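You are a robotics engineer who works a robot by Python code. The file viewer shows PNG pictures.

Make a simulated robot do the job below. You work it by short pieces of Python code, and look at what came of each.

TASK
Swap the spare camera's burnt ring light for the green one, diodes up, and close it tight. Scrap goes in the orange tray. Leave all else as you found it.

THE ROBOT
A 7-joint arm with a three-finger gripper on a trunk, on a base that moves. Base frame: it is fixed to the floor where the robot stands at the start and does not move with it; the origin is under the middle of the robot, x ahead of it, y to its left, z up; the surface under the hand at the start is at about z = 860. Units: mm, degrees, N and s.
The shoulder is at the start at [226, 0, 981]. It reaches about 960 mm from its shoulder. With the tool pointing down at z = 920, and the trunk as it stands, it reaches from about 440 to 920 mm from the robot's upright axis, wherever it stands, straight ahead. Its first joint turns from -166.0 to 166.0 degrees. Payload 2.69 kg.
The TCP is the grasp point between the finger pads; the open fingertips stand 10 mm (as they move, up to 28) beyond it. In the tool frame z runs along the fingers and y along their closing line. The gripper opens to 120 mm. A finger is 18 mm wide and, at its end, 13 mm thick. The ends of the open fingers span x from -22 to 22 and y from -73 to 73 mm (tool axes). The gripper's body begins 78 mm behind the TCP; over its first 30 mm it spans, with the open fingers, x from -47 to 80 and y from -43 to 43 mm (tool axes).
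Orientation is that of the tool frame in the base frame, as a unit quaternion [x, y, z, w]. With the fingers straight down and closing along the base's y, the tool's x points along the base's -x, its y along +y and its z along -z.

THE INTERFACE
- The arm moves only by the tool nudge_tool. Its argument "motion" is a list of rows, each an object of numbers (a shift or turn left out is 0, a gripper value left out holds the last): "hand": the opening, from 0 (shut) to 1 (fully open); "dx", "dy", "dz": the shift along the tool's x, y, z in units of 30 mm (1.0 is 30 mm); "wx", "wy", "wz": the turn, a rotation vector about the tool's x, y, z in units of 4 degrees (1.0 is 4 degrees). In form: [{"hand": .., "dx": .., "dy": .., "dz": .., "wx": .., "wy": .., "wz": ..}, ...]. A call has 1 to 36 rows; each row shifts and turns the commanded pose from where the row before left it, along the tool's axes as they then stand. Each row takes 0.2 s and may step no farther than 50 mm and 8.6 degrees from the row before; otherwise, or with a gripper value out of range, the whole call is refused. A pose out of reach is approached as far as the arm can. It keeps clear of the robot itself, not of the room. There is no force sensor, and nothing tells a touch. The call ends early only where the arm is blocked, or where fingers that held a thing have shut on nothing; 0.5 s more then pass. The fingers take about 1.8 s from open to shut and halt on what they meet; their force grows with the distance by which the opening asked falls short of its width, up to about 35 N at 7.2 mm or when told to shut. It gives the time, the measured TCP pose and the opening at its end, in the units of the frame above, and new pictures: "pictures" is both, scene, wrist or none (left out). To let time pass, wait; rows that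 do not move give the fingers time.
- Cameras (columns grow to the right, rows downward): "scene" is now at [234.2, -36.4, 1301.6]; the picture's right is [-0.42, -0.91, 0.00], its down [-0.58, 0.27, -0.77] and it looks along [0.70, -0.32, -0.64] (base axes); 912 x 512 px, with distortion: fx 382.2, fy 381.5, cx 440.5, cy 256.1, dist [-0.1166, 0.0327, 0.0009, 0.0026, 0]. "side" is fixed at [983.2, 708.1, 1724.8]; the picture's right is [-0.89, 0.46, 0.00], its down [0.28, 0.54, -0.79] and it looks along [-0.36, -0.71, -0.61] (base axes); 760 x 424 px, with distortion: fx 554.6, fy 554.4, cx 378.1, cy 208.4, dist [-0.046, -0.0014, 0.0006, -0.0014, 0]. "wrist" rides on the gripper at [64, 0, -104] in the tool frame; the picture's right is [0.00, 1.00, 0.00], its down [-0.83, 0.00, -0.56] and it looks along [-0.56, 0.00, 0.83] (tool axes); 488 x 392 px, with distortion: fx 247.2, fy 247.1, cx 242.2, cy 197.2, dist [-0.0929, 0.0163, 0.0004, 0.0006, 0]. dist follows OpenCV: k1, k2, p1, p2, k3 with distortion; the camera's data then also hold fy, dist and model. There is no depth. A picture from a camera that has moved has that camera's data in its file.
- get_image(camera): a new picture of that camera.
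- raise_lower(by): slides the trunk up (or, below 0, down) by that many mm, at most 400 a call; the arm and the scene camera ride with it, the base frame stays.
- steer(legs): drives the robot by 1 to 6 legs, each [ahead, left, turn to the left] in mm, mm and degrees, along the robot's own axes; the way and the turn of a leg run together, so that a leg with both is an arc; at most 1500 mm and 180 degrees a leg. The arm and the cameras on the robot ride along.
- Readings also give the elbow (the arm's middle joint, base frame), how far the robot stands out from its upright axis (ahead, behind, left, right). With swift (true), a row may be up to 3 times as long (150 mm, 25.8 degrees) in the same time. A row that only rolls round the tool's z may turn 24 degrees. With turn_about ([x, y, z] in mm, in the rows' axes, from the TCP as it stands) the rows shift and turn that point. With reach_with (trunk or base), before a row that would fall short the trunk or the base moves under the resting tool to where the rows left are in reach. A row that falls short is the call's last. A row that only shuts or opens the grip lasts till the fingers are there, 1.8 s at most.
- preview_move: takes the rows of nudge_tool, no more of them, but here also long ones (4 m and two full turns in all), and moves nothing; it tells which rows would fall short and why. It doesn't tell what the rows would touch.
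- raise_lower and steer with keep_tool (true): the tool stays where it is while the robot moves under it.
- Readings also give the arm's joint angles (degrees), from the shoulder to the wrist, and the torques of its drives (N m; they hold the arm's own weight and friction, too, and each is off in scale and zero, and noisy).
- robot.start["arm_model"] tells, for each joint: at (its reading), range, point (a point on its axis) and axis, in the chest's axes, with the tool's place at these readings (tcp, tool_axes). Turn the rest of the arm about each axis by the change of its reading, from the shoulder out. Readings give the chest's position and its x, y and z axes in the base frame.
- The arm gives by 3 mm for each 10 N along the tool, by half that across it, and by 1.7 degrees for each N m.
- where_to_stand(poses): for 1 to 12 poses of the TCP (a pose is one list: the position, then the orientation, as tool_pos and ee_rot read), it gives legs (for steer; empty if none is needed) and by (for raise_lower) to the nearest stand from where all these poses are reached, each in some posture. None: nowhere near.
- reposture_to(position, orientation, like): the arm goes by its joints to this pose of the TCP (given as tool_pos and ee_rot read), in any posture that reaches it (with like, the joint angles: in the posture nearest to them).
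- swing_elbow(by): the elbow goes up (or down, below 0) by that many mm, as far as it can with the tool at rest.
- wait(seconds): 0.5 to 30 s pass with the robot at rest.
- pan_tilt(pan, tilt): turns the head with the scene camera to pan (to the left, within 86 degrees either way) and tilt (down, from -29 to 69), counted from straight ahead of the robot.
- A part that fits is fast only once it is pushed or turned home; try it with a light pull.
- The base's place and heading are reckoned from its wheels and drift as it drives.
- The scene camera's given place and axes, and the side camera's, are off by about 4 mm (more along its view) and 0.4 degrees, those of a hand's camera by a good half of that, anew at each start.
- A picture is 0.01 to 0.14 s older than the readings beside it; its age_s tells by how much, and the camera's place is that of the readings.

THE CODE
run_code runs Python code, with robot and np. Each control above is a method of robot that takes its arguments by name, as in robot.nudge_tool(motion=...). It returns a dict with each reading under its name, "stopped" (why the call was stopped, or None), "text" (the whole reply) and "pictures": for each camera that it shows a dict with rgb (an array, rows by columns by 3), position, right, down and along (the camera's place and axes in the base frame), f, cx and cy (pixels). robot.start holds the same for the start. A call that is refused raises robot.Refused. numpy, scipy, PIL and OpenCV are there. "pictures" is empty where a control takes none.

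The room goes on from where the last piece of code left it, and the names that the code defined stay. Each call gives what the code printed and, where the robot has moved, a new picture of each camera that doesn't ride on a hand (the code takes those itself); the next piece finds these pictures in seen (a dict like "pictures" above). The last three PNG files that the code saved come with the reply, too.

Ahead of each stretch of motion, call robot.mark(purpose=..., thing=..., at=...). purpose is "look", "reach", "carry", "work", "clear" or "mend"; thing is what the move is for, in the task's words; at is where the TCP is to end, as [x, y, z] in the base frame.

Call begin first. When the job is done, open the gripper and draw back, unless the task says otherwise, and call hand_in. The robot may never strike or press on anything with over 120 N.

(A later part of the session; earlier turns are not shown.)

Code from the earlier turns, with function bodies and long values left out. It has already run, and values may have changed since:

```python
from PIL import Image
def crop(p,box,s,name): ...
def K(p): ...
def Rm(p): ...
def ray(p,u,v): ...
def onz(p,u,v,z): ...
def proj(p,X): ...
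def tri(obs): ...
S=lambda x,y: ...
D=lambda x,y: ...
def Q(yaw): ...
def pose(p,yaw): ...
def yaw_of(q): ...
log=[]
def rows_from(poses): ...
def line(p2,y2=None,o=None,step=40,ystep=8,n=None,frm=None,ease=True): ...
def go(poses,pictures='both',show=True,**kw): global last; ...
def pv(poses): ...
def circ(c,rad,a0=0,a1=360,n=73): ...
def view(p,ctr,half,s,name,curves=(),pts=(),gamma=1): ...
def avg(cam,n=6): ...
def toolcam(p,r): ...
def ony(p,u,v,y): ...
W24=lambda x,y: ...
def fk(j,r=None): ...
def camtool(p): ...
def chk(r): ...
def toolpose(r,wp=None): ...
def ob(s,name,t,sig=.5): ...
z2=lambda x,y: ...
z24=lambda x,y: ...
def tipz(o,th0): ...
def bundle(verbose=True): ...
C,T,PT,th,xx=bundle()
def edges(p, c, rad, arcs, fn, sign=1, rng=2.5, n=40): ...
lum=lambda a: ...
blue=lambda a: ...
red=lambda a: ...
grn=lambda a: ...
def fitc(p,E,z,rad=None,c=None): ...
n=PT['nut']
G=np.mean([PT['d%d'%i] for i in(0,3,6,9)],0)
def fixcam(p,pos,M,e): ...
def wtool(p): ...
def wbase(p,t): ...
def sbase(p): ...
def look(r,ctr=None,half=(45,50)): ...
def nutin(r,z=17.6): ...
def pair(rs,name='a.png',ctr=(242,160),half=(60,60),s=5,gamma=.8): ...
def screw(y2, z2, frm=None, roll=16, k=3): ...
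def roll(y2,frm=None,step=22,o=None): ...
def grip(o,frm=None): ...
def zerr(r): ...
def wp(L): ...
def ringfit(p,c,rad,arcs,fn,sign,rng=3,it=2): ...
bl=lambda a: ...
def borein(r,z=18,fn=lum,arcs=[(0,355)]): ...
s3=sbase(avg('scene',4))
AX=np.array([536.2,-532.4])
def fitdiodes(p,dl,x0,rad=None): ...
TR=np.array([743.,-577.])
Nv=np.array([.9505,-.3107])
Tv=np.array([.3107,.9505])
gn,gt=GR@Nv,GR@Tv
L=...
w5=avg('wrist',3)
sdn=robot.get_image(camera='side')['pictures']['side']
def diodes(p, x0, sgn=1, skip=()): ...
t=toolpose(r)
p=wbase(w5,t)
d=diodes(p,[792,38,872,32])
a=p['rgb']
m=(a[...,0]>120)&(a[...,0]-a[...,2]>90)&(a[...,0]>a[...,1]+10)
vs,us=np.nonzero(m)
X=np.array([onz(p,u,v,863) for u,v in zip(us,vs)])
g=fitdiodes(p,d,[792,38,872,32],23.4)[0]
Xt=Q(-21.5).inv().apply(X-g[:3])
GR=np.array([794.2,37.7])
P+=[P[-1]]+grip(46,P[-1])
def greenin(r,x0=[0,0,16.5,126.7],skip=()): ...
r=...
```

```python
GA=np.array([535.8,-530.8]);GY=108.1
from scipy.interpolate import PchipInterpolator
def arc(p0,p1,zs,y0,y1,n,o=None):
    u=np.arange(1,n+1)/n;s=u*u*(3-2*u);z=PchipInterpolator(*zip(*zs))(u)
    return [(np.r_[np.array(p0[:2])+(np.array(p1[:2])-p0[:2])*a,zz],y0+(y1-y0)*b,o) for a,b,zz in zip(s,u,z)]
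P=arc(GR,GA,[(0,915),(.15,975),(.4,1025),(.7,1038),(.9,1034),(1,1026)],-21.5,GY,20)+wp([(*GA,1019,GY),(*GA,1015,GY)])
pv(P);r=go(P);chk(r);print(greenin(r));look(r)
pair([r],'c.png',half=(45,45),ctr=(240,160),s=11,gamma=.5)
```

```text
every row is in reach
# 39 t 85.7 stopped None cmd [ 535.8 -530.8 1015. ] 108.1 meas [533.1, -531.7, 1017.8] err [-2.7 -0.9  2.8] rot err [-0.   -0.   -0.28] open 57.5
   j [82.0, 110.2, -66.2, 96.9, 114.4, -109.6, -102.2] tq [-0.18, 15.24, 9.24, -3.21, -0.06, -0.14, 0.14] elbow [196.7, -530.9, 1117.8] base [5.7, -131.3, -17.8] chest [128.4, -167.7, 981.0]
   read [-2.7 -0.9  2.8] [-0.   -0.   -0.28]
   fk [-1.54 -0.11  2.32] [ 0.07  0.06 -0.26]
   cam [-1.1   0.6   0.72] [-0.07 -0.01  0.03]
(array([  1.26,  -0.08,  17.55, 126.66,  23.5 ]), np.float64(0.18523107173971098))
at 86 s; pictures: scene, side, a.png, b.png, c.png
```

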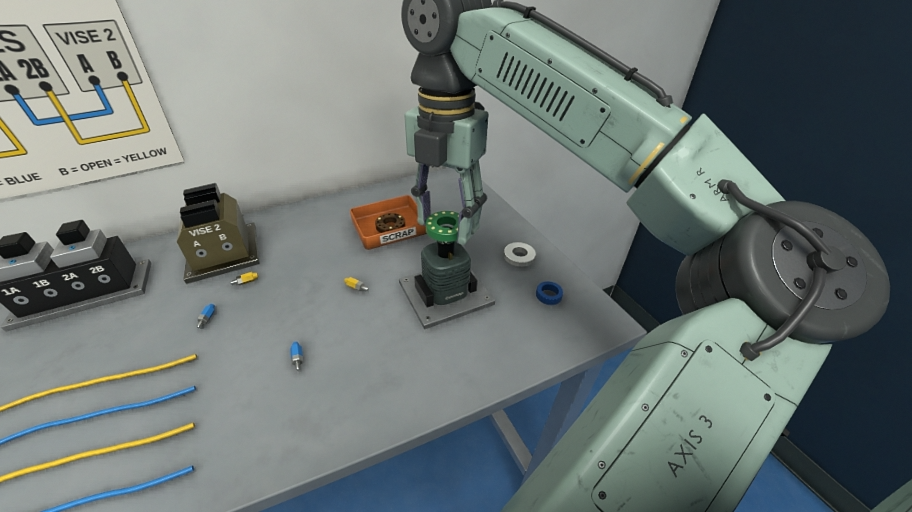

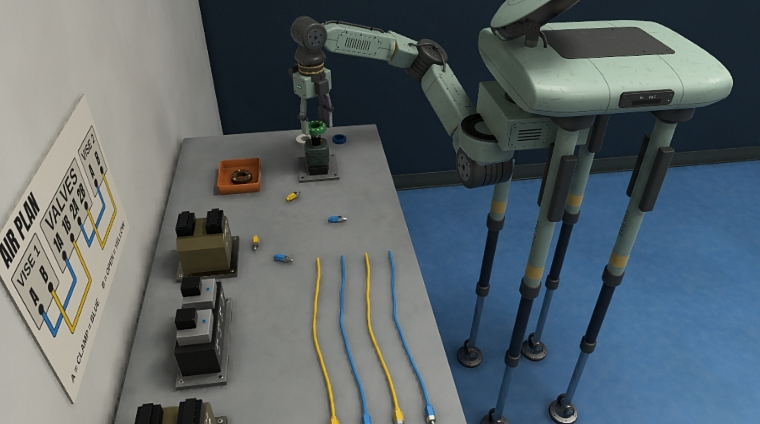

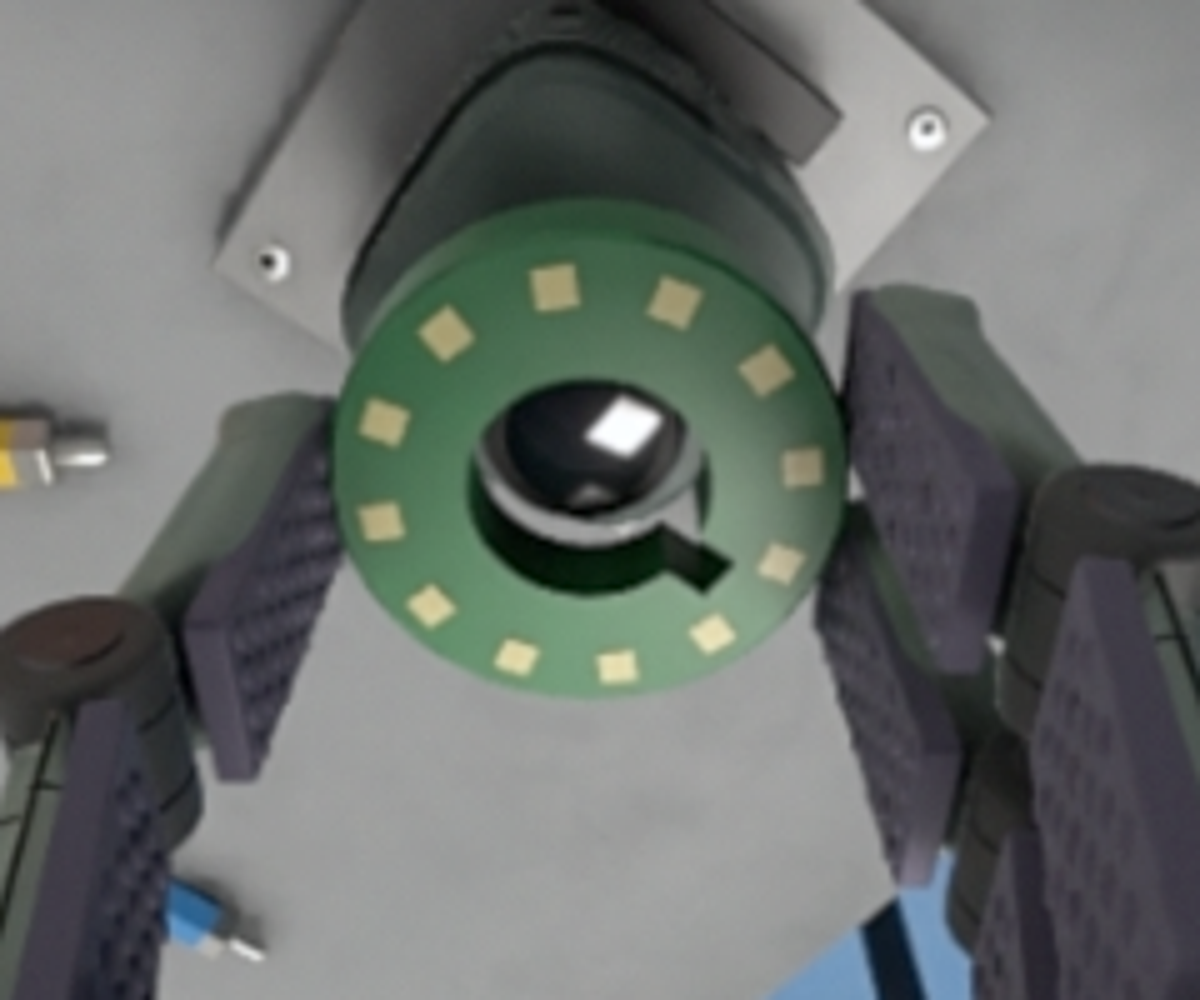

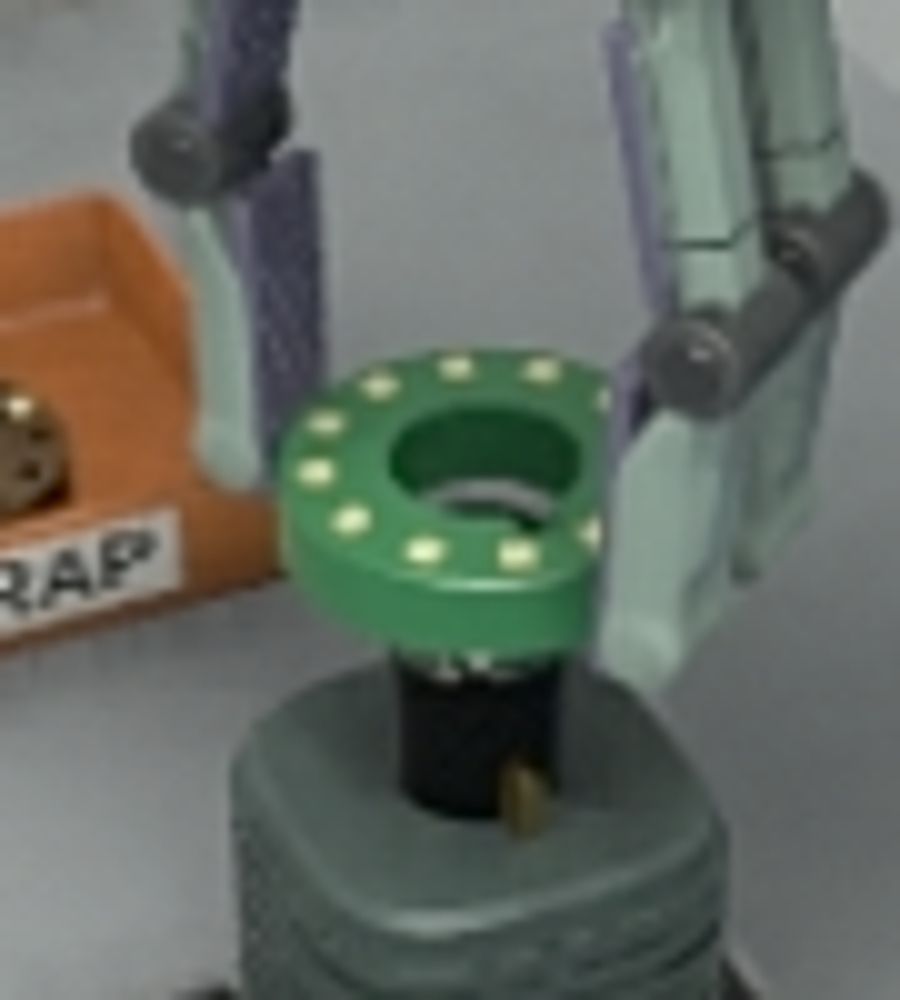

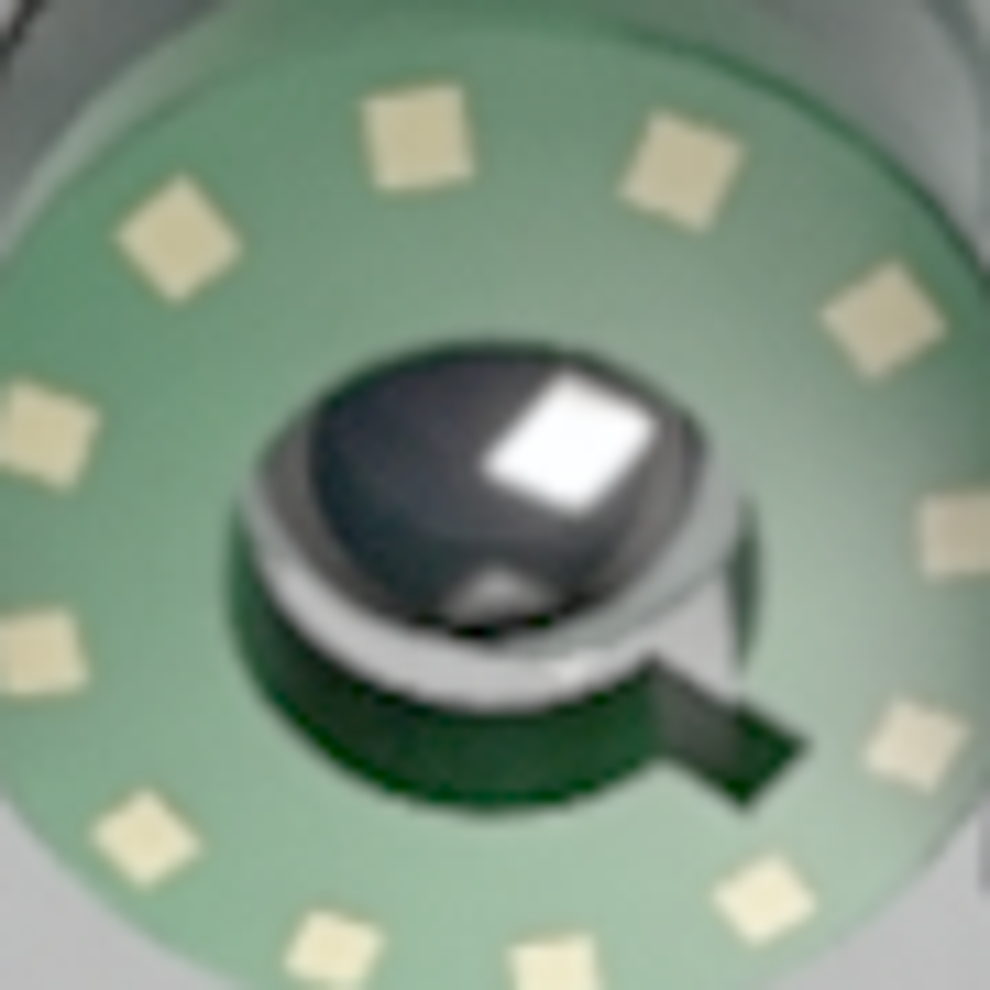

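```python
t=toolpose(r);w6=avg('wrist',4);p=wbase(w6,t);print(t[0])
gc=t[0]+t[1].apply([1.49,0,17.4]);print('ring by diodes',gc)
print('bore top',ringfit(p,gc-[0,0,.5],13.3,[(108-85,108+30),(288-60,288+60)],grn,1))
print('bore bottom',ringfit(p,gc-[0,0,13],13.3,[(108-70,108+35)],lum,-1))
print('lens',ringfit(p,[535,-532.3,982.3],9.7,[(108-90,108-25),(108+25,108+90)],red,1,rng=2))
print('barrel top',ringfit(p,[535,-532.3,982],11.5,[(108-70,108+70)],lum,1))
s6=sbase(avg('scene',4))
VV=view(s6,r['cmd'][0]-[0,0,25],(45,50),10,None)
dl={-15:(518,553),-45:(425,549),-75:(351,519),-105:(316,470),-135:(326,422),-165:(380,385),-195:(457,367),-225:(541,371)}
dl={k:VV(*v)[1:] for k,v in dl.items()};print('scene',fitdiodes(s6,dl,[*gc,161]))
sref=sbase(log[36]['pictures']['scene']);print('scene lens',ringfit(sref,[535,-532.3,982.3],9.7,[(0,355)],lum,-1,rng=1.5))
print('screws',onz(p,*view(p,(242,170),(120,100),5,None)(271,263)[1:],870.3),onz(p,*view(p,(242,170),(120,100),5,None)(928,129)[1:],870.3),PT['A'],PT['C'])
view(s6,[535,-532,975],35,14,'a.png',[circ([gc[0],gc[1],z],12.5) for z in(945,957,gc[2])],gamma=.6)
```

```text
[ 534.06 -530.93 1017.  ]
ring by diodes [ 534.5  -532.35  999.6 ]
bore top (array([ 534.49, -532.23,   13.44]), 0.06, 57)
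bore bottom (array([ 534.56, -532.18,   13.64]), 0.05, 26)
lens (array([ 535.11, -531.3 ,    9.63]), 0.07, 25)
barrel top (array([ 535.27, -531.64,   12.24]), 0.08, 35)
scene (array([ 534.06, -532.91, -263.24,  161.32,   23.27]), np.float64(0.13039472893950865))
scene lens (array([ 535.3 , -533.24,    9.02]), 0.27, 88)
screws [ 593.55 -498.49  870.3 ] [ 476.95 -564.73  870.3 ] [ 592.49 -498.29  870.68] [ 475.99 -564.74  870.25]
at 86 s; pictures: a.png
```

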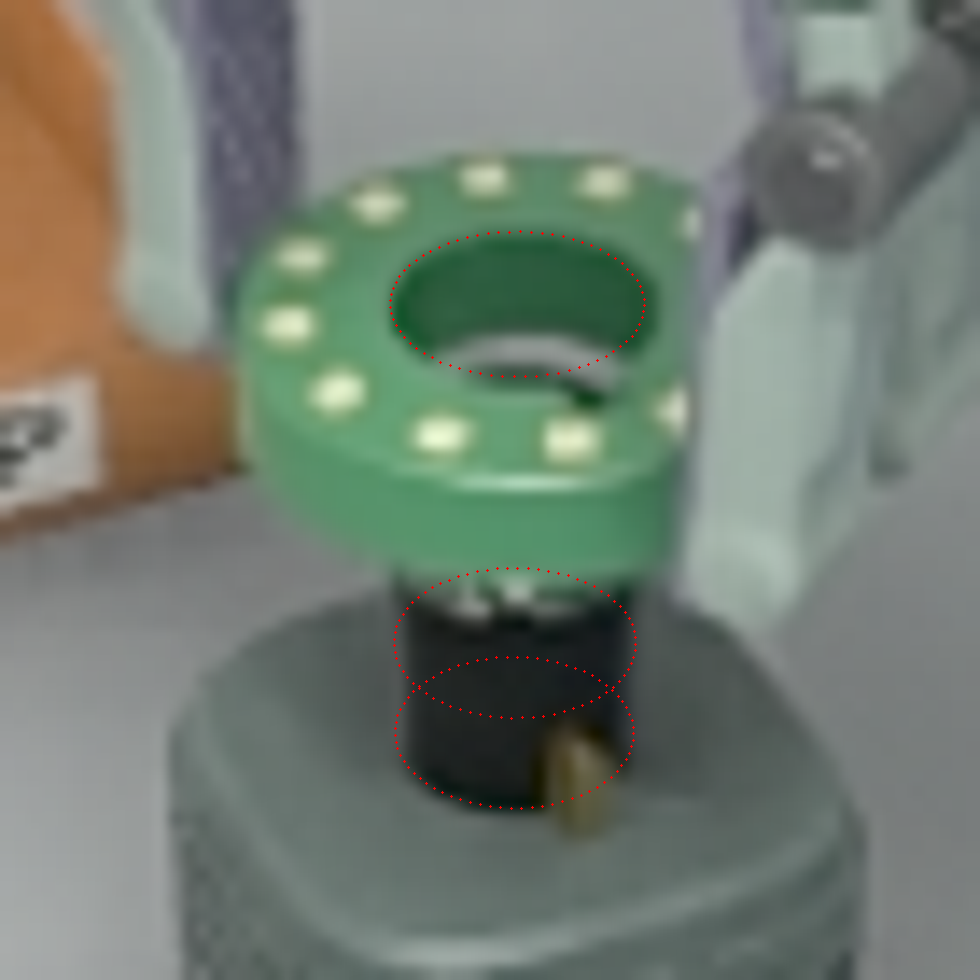

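```python
GA=GA+[.7,.3];GY=108.3
r=go(wp([(*GA,z,GY) for z in(1012,1008,1004,1000)]));chk(r)
if zerr(r)<3 and r['joint torques'][1]>13.5:
    r=go(wp([(*GA,z,GY) for z in(995,990,986)]));chk(r)
print(greenin(r,skip=(315,285,255)));look(r)
t=toolpose(r);p=wbase(r['pictures']['wrist'],t);gc=t[0]+t[1].apply([1.49,0,17.4]);print('ring',gc)
print('lens',ringfit(p,[535,-532.3,982.3],9.7,[(0,355)],red,1,rng=2))
```

```text
# 40 t 86.8 stopped None cmd [ 536.5 -530.5 1000. ] 108.3 meas [535.1, -531.2, 1001.5] err [-1.4 -0.7  1.5] rot err [ 0.07  0.09 -0.48] open 57.5
   j [82.1, 108.7, -67.0, 98.6, 113.2, -108.6, -101.5] tq [-0.4, 15.67, 9.06, -2.88, -0.15, -0.02, 0.15] elbow [195.8, -534.6, 1107.9] base [5.7, -131.3, -17.8] chest [128.4, -167.7, 981.0]
   read [-1.4 -0.7  1.5] [ 0.07  0.09 -0.48]
   fk [-0.77  0.2   1.63] [ 0.07  0.06 -0.45]
   cam [-0.74 -0.57  0.37] [ 0.05  0.03 -0.2 ]
# 41 t 87.8 stopped None cmd [ 536.5 -530.5  986. ] 108.3 meas [536.6, -529.7, 986.9] err [0.1 0.8 0.9] rot err [ 0.04  0.25 -0.  ] open 57.5
   j [82.5, 107.9, -68.3, 99.9, 112.4, -107.2, -101.8] tq [-0.14, 15.35, 10.04, -2.72, -0.11, -0.05, 0.08] elbow [199.1, -534.8, 1103.7] base [5.7, -131.3, -17.8] chest [128.4, -167.7, 981.3]
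   read [0.1 0.8 0.9] [ 0.04  0.25 -0.  ]
   fk [-0.16 -0.97  1.47] [ 0.06  0.12 -0.07]
   cam [-1.78 -0.03  0.16] [-0.05  0.05  0.27]
(array([  1.11,  -0.15,  17.93, 126.87,  23.5 ]), np.float64(0.3001268818970517))
ring [ 536.38 -532.1   969.53]
lens (array([ 534.59, -531.21,    9.77]), 0.22, 65)
at 88 s; pictures: scene, side, a.png, b.png
```

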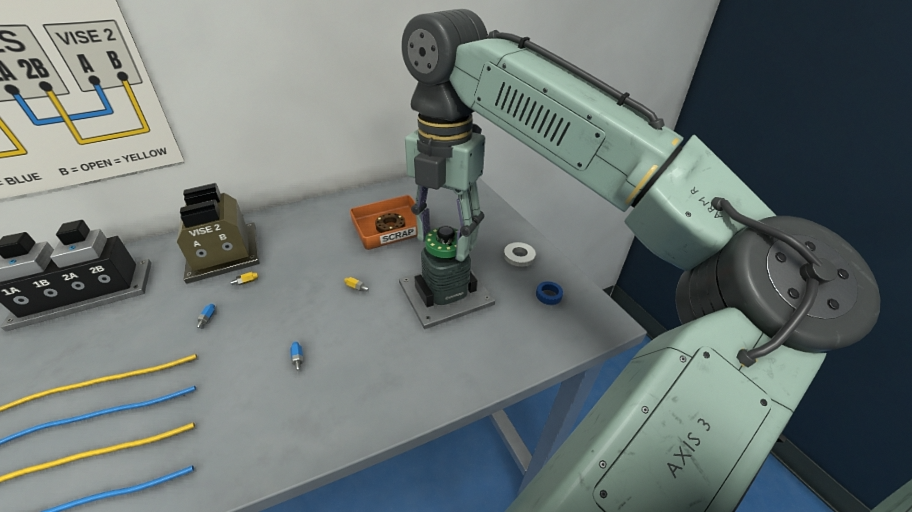

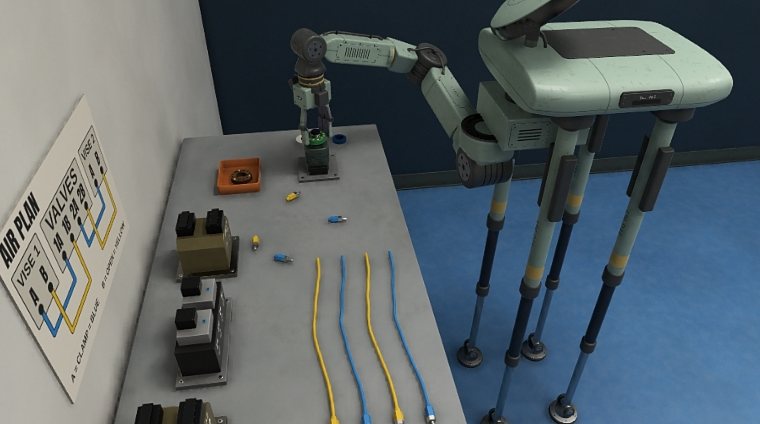

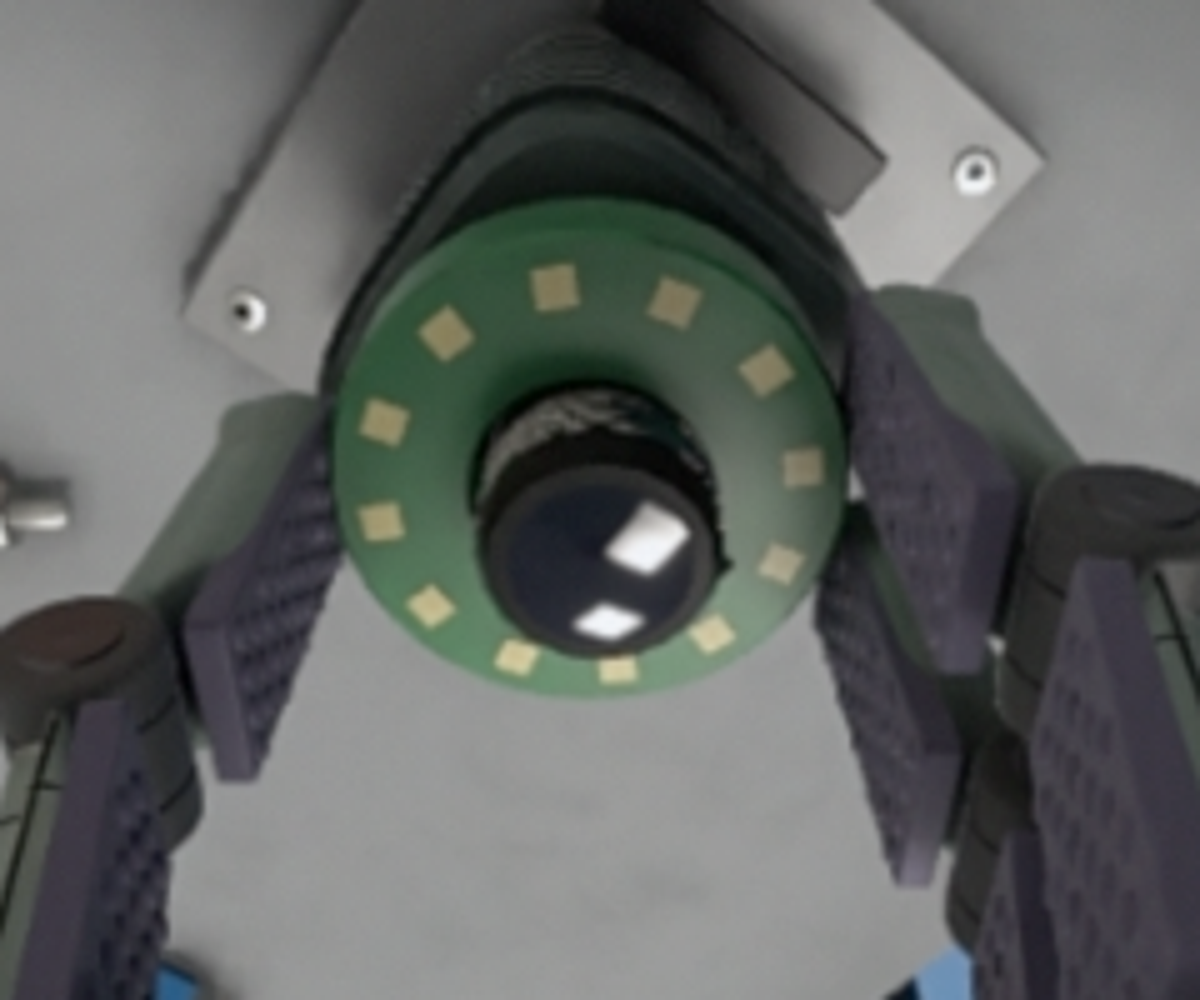

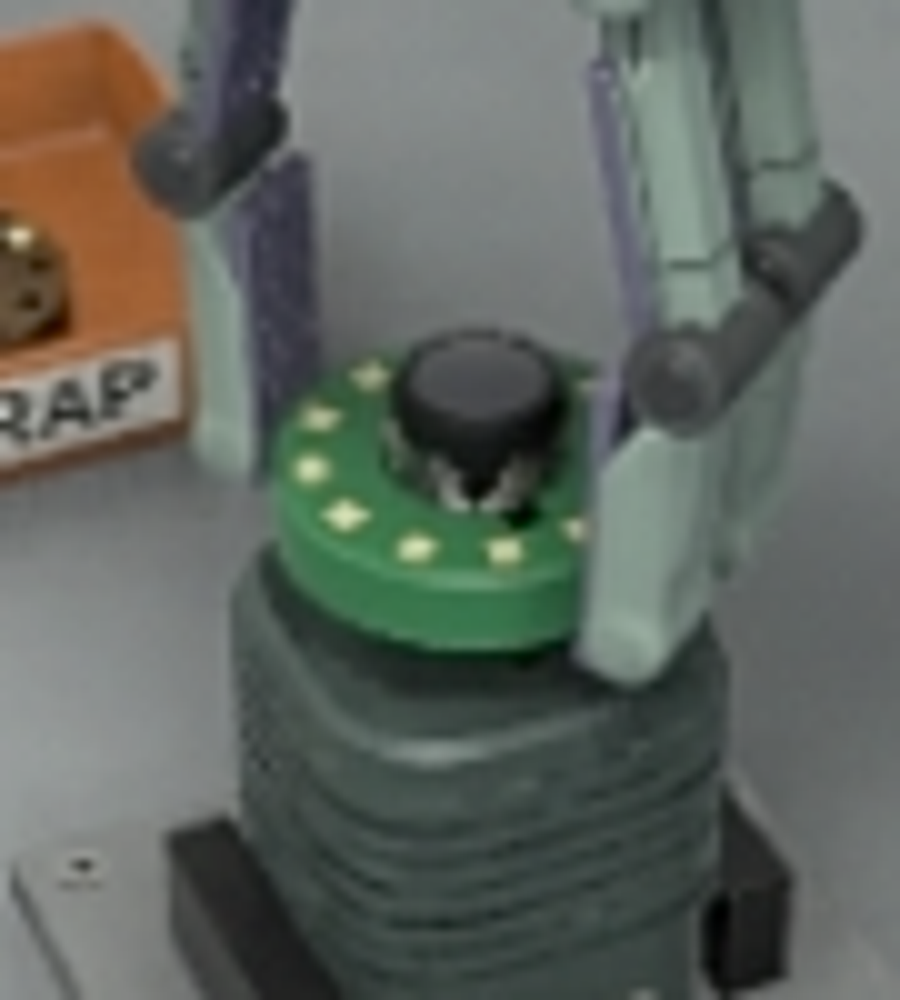

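```python
GA=GA+[-.9,0]
r=go(wp([(*GA,z,GY) for z in(985,982.5,980)]));chk(r)
if zerr(r)<2.3 and r['joint torques'][1]>14:
    r=go(wp([(*GA,z,GY) for z in(977,974,971.5)]));chk(r)
look(r)
t=toolpose(r);p=wbase(r['pictures']['wrist'],t);gc=t[0]+t[1].apply([1.49,0,17.4]);print('ring',gc)
```

```text
# 42 t 88.7 stopped None cmd [ 535.6 -530.5  980. ] 108.3 meas [534.8, -531.5, 981.6] err [-0.8 -1.   1.6] rot err [ 0.04  0.25 -0.  ] open 57.5
   j [82.8, 107.2, -68.5, 100.8, 112.0, -106.9, -101.5] tq [0.08, 15.87, 9.33, -2.54, -0.08, -0.03, 0.15] elbow [192.2, -538.4, 1099.8] base [5.7, -131.3, -17.8] chest [128.5, -167.8, 981.2]
   read [-0.8 -1.   1.6] [ 0.04  0.25 -0.  ]
   fk [-0.57 -0.31  0.94] [ 0.16  0.15 -0.04]
   cam [-2.18  1.08  0.81] [-0.11  0.07  0.24]
# 43 t 89.5 stopped None cmd [ 535.6 -530.5  971.5] 108.3 meas [534.0, -530.8, 974.0] err [-1.6 -0.3  2.5] rot err [-0.12  0.23 -0.  ] open 57.5
   j [82.9, 106.6, -68.8, 101.5, 111.3, -106.5, -101.3] tq [-0.2, 14.03, 8.11, -2.62, 0.08, -0.26, 0.06] elbow [192.4, -539.4, 1094.3] base [5.7, -131.3, -17.8] chest [128.3, -167.6, 981.4]
   read [-1.6 -0.3  2.5] [-0.12  0.23 -0.  ]
   fk [-0.48 -0.35  3.69] [-0.05  0.07 -0.01]
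   cam [-2.18 -0.02  1.73] [-0.18  0.05  0.18]
ring [ 534.75 -532.19  956.89]
at 90 s; pictures: scene, side, a.png, b.png
```

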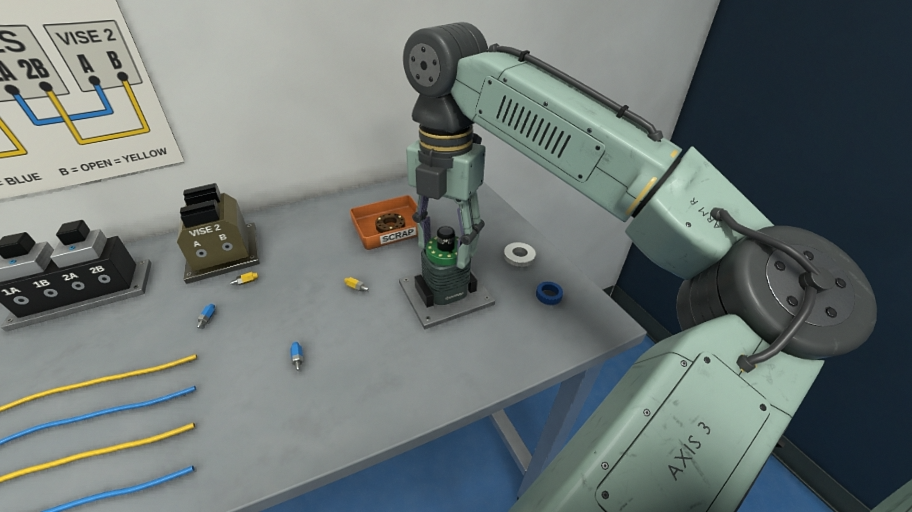

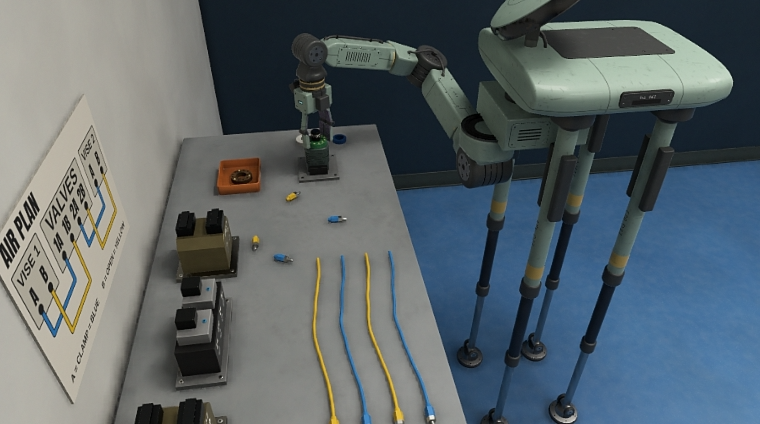

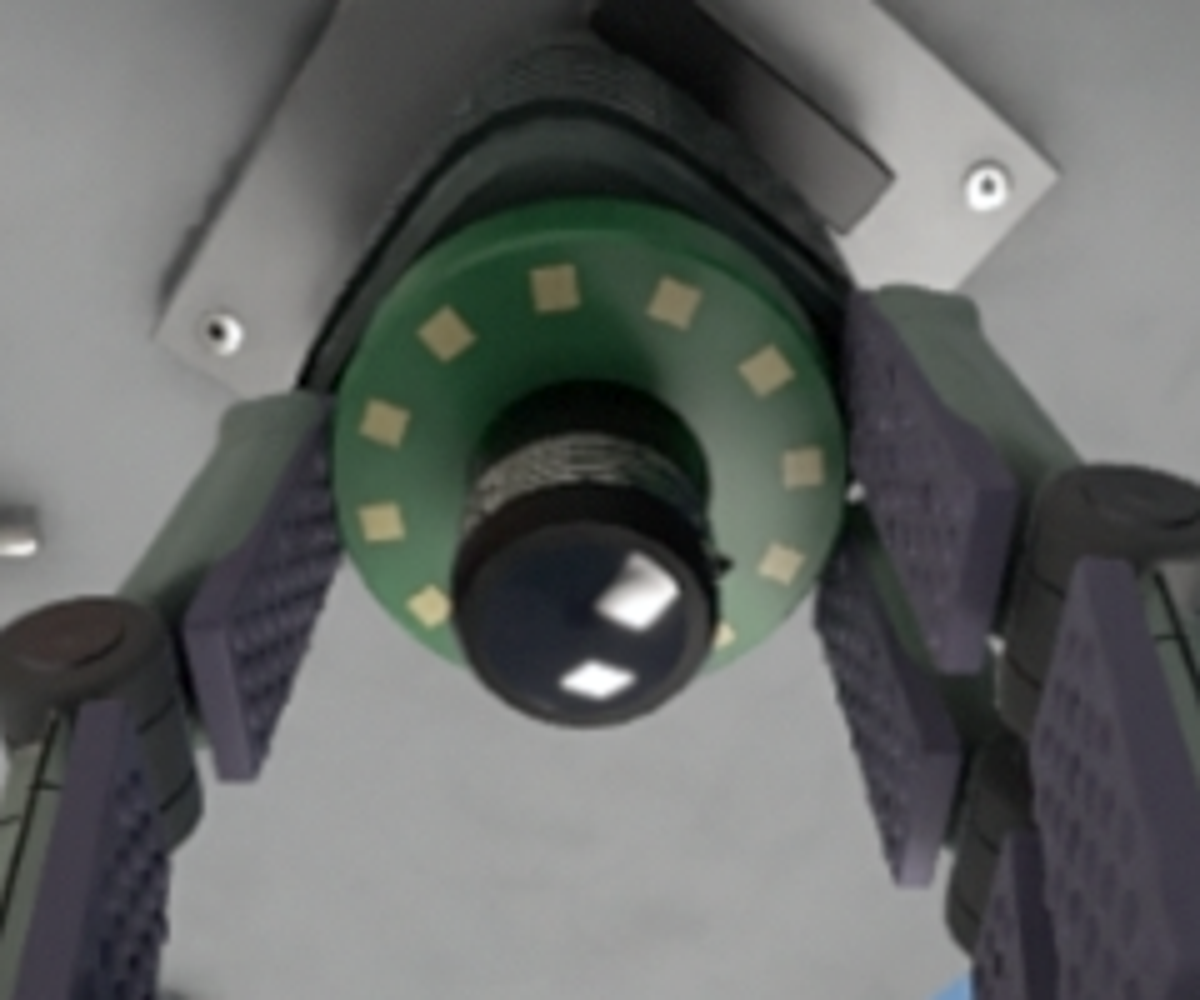

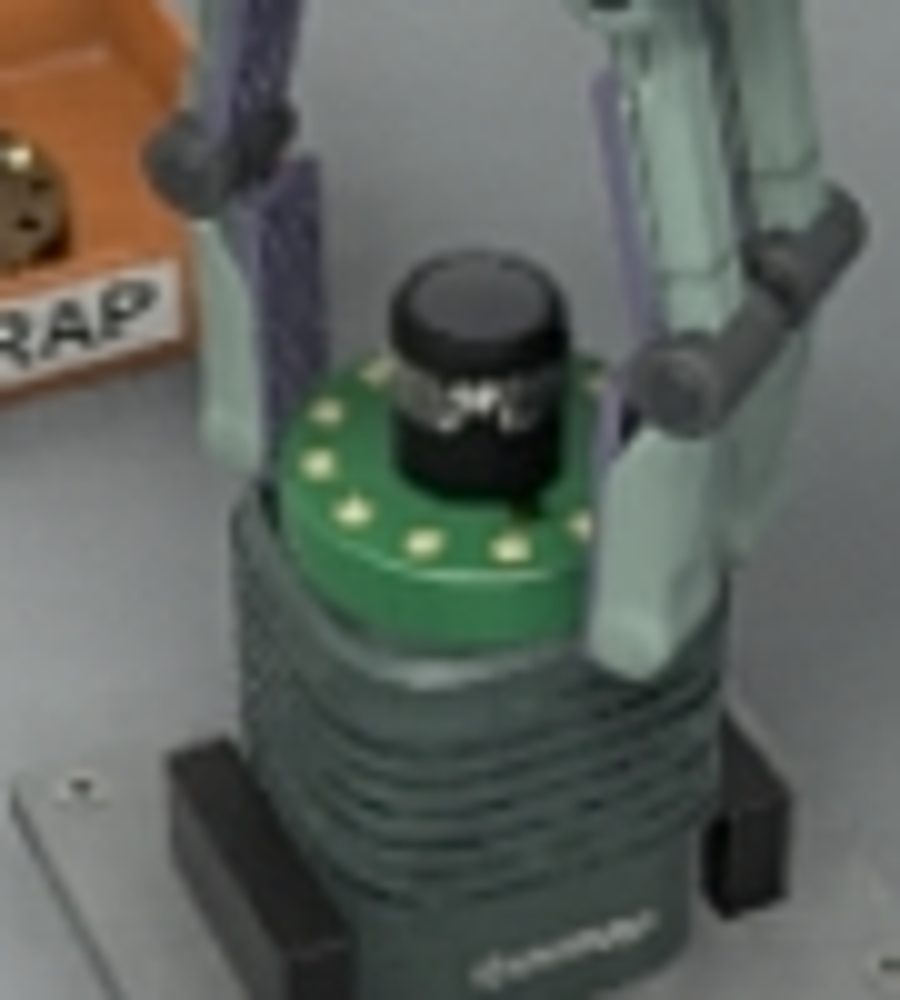

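```python
robot.mark(purpose='clear',thing='green ring light on the spare camera',at=[*GA,1020])
P=wp([(*GA,973,GY)]);P+=grip(72,P[-1])+wp([(*GA,981,GY),(*GA,1000,GY)])
r=go(P);chk(r)
robot.mark(purpose='reach',thing='white diffuser ring on the table',at=[511.5,-691.5,888])
WH2=np.array([511.5,-691.5])
P=wp([(*GA,1016,GY),(533,-548,1028,GY),(527,-588,1029,GY),(521,-630,1018,GY),(515.5,-666,990,GY),(512.5,-686,952,GY),(*WH2,922,GY),(*WH2,908,GY)])
pv(P);r=go(P);chk(r);look(r)
t=toolpose(r);p=wbase(r['pictures']['wrist'],t);print(t[0],ringfit(p,[510.7,-692.4,872.3],13.3,[(0,355)],lum,1))
s7=sbase(avg('scene',4))
Image.fromarray(np.hstack([np.array(view(q,n-[0,0,20],30,11,None,gamma=.6).im) for q in(s3,s7)])).save('c.png')
```

```text
# 44 t 91.2 stopped None cmd [ 535.6 -530.5 1000. ] 108.3 meas [534.9, -529.4, 1001.2] err [-0.7  1.1  1.2] rot err [-0.12  0.23 -0.07] open 72.5
   j [82.3, 109.1, -67.2, 98.7, 113.5, -108.3, -102.0] tq [0.08, 15.75, 9.22, -3.22, 0.1, -0.2, 0.01] elbow [197.7, -533.1, 1109.3] base [5.7, -131.3, -17.8] chest [128.4, -167.8, 980.4]
   read [-0.7  1.1  1.2] [-0.12  0.23 -0.07]
   fk [-0.29  0.53  1.49] [ 0.    0.09 -0.04]
   cam [-1.4   1.13  0.55] [-0.18  0.09  0.32]
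every row is in reach
# 45 t 93.1 stopped None cmd [ 511.5 -691.5  908. ] 108.3 meas [508.0, -692.3, 909.0] err [-3.5 -0.8  1. ] rot err [-0.12  0.23 -0.  ] open 71.8
   j [83.7, 102.8, -80.2, 80.7, 101.2, -101.7, -126.9] tq [0.17, 20.0, 10.27, -1.4, -0.12, -0.02, 0.13] elbow [187.7, -551.0, 1065.7] base [5.7, -131.3, -17.8] chest [128.4, -167.7, 981.1]
   read [-3.5 -0.8  1. ] [-0.12  0.23 -0.  ]
   fk [-2.55 -1.35  1.84] [-0.02  0.2  -0.01]
   cam [-2.91 -2.1   0.66] [-0.1   0.19  0.26]
[ 508.57 -692.91  909.27] (array([ 511.04, -692.65,   13.27]), 0.06, 88)
at 93 s; pictures: scene, side, a.png, b.png, c.png
```

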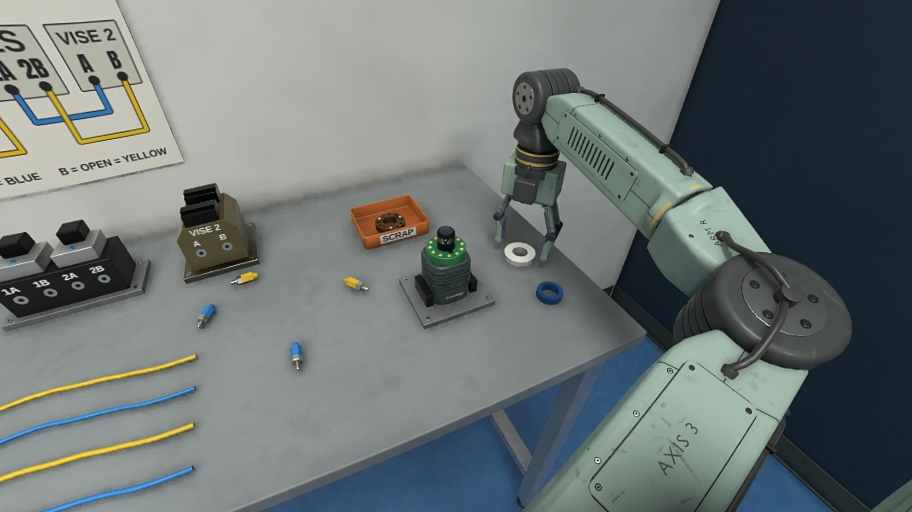

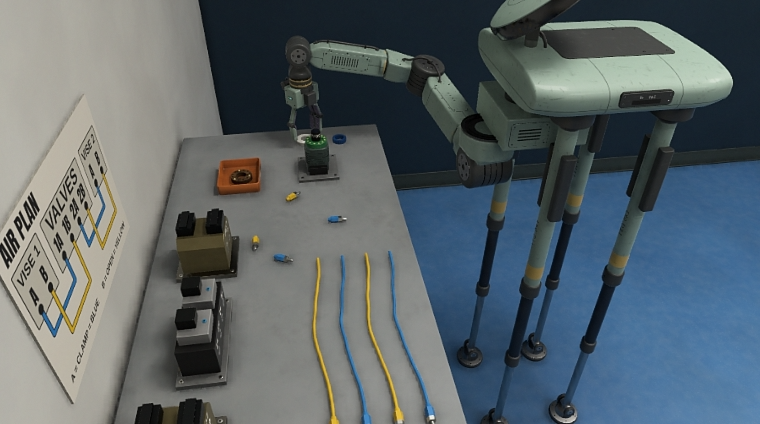

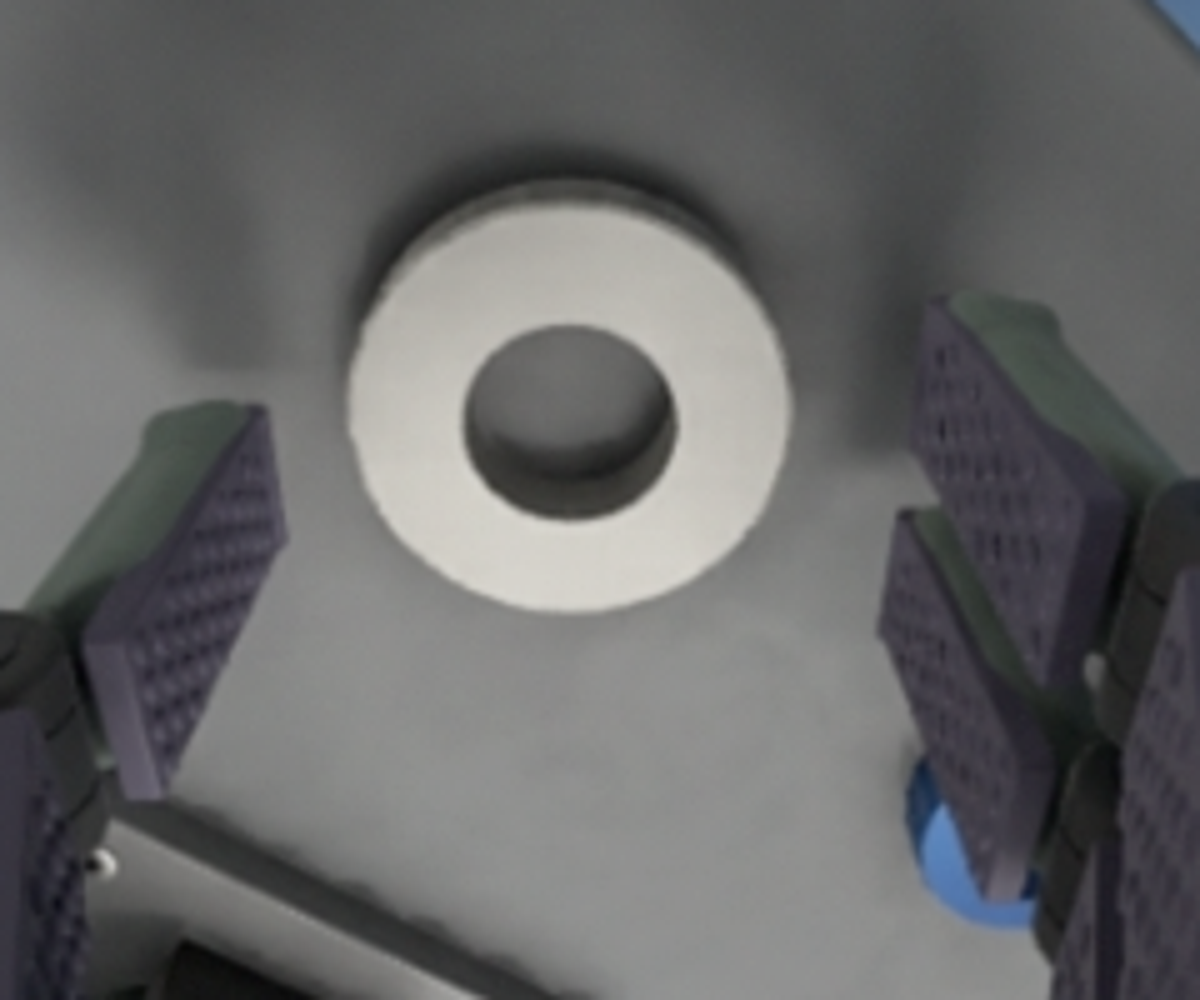

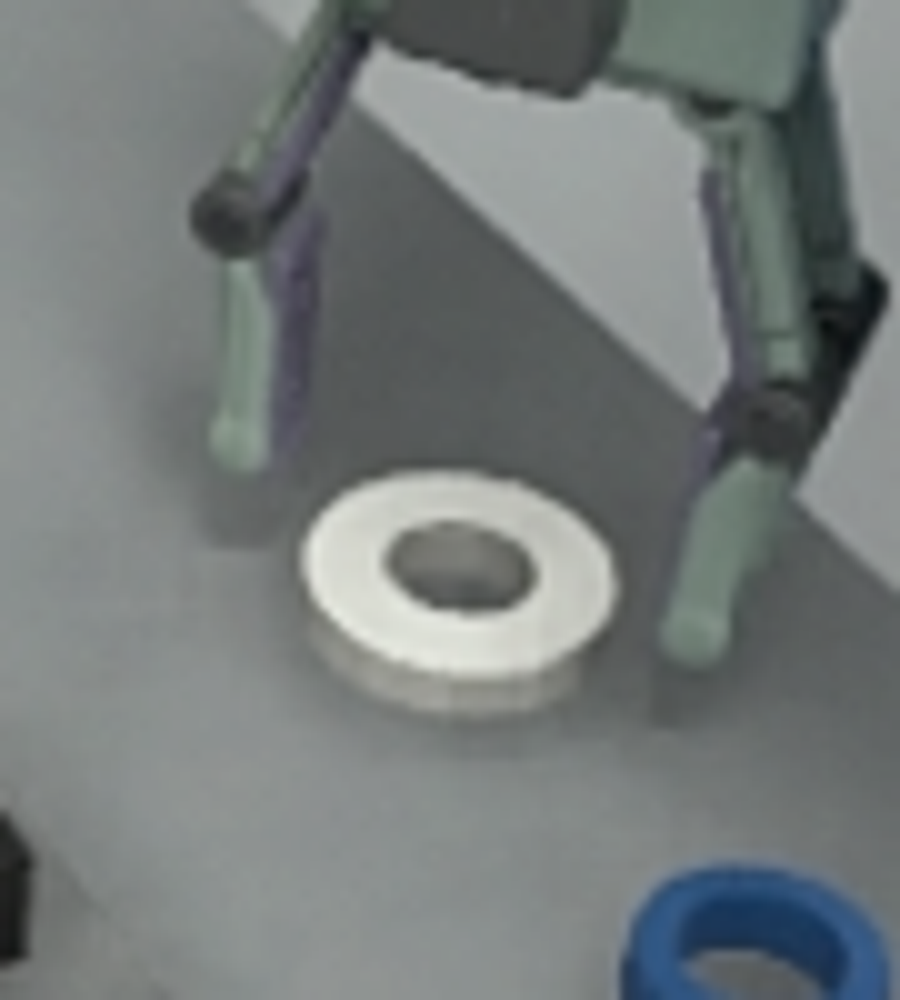

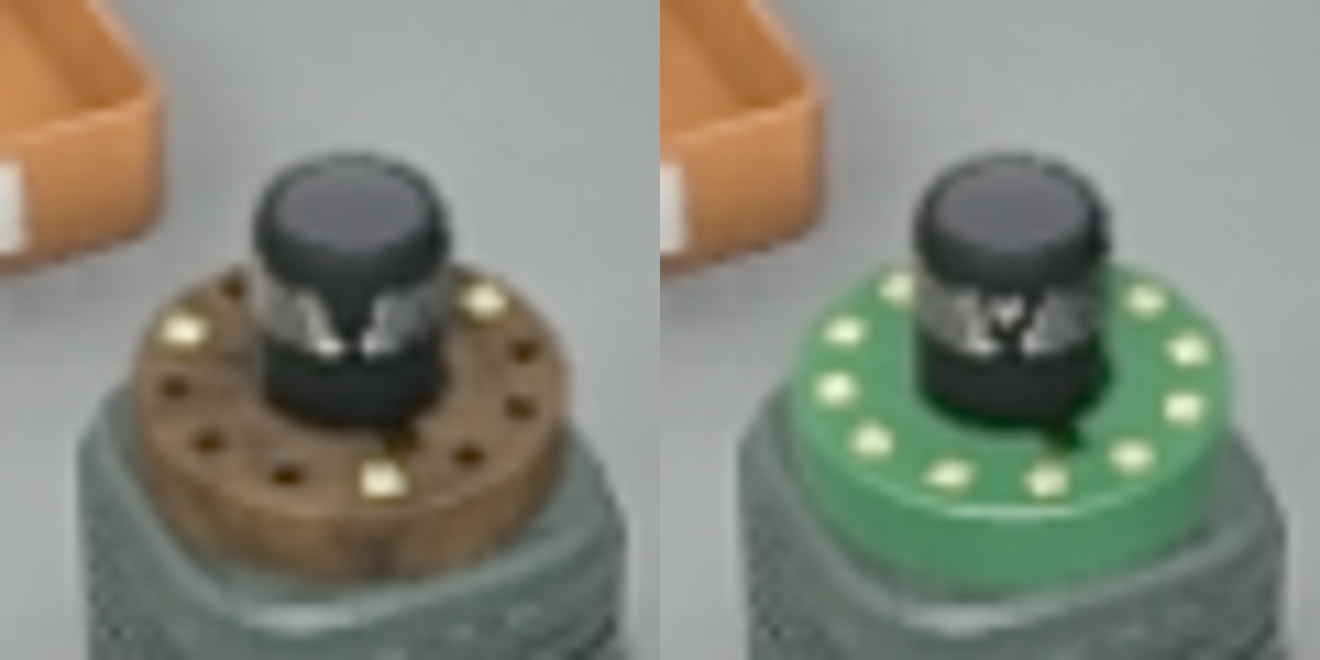

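```python
WH2=WH2+[2.0,.2]
P=wp([(*WH2,z,GY) for z in(900,892,888)]);P+=[P[-1]]+grip(46,P[-1])
r=go(P);chk(r);b=borein(r,17.5);print(b)
if 52<r['opening']<59:
    off=Q(GY).apply([b[0][0][0],b[0][0][1],0])[:2]
    WA=np.array([536.1,-532.1])-off;print(WA)
    robot.mark(purpose='carry',thing='white diffuser ring, back onto the spare camera',at=[*WA,985])
    P=wp([(*WH2,895,GY),(*WH2,916,GY),(514,-687,957,GY),(517,-669,997,GY),(522,-632,1024,GY),(528,-590,1032,GY),(533,-552,1030,GY),(*WA,1022,GY),(*WA,1015,GY)])
    r=go(P);chk(r);print(borein(r,17.5))
    t=toolpose(r);p=wbase(r['pictures']['wrist'],t);gc=t[0]+t[1].apply([*b[0][0][:2],17.5]);print('ring',gc)
    print('lens',ringfit(p,[535,-532.3,982.3],9.7,[(108-90,108-25),(108+25,108+90)],red,1,rng=2))
look(r);pair([log[39],r],'c.png')
```

```text
# 46 t 95.3 stopped None cmd [ 513.5 -691.3  888. ] 108.3 meas [511.3, -692.5, 889.6] err [-2.2 -1.2  1.6] rot err [-0.12  0.23 -0.  ] open 55.1
   j [83.8, 100.9, -81.0, 82.0, 99.6, -100.4, -126.1] tq [0.06, 20.24, 10.13, -1.31, -0.02, -0.1, 0.09] elbow [185.6, -549.0, 1053.6] base [5.7, -131.3, -17.8] chest [128.4, -167.7, 981.1]
   read [-2.2 -1.2  1.6] [-0.12  0.23 -0.  ]
   fk [-2.03 -1.16  1.19] [-0.05  0.15 -0.12]
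   cam [-3.8   0.23  0.85] [-0.2   0.16  0.2 ]
((array([ 0.3 ,  0.06, 13.37]), 0.01, 71), (array([ 0.82,  0.07, 16.53]), 0.01, 71))
[ 536.06 -531.8 ]
# 47 t 97.5 stopped None cmd [ 536.06 -531.8  1015.  ] 108.3 meas [533.7, -531.2, 1017.2] err [-2.36  0.6   2.2 ] rot err [-0.12  0.23 -0.  ] open 55.1
   j [82.7, 112.1, -67.6, 96.8, 115.8, -108.0, -103.5] tq [0.04, 14.98, 9.41, -3.58, 0.01, -0.07, 0.04] elbow [191.8, -525.8, 1128.9] base [5.7, -131.4, -17.8] chest [128.5, -167.8, 981.2]
   read [-2.36  0.6   2.2 ] [-0.12  0.23 -0.  ]
   fk [-1.53  0.87  3.39] [-0.06  0.17 -0.01]
   cam [-1.38  1.33  1.29] [-0.03  0.04  0.23]
((array([ 0.29,  0.11, 13.37]), 0.06, 69), (array([ 0.83,  0.12, 16.48]), 0.06, 69))
ring [ 534.33 -531.2   999.95]
lens (array([ 532.84, -534.54,   13.22]), 0.11, 12)
at 97 s; pictures: scene, side, a.png, b.png, c.png
```

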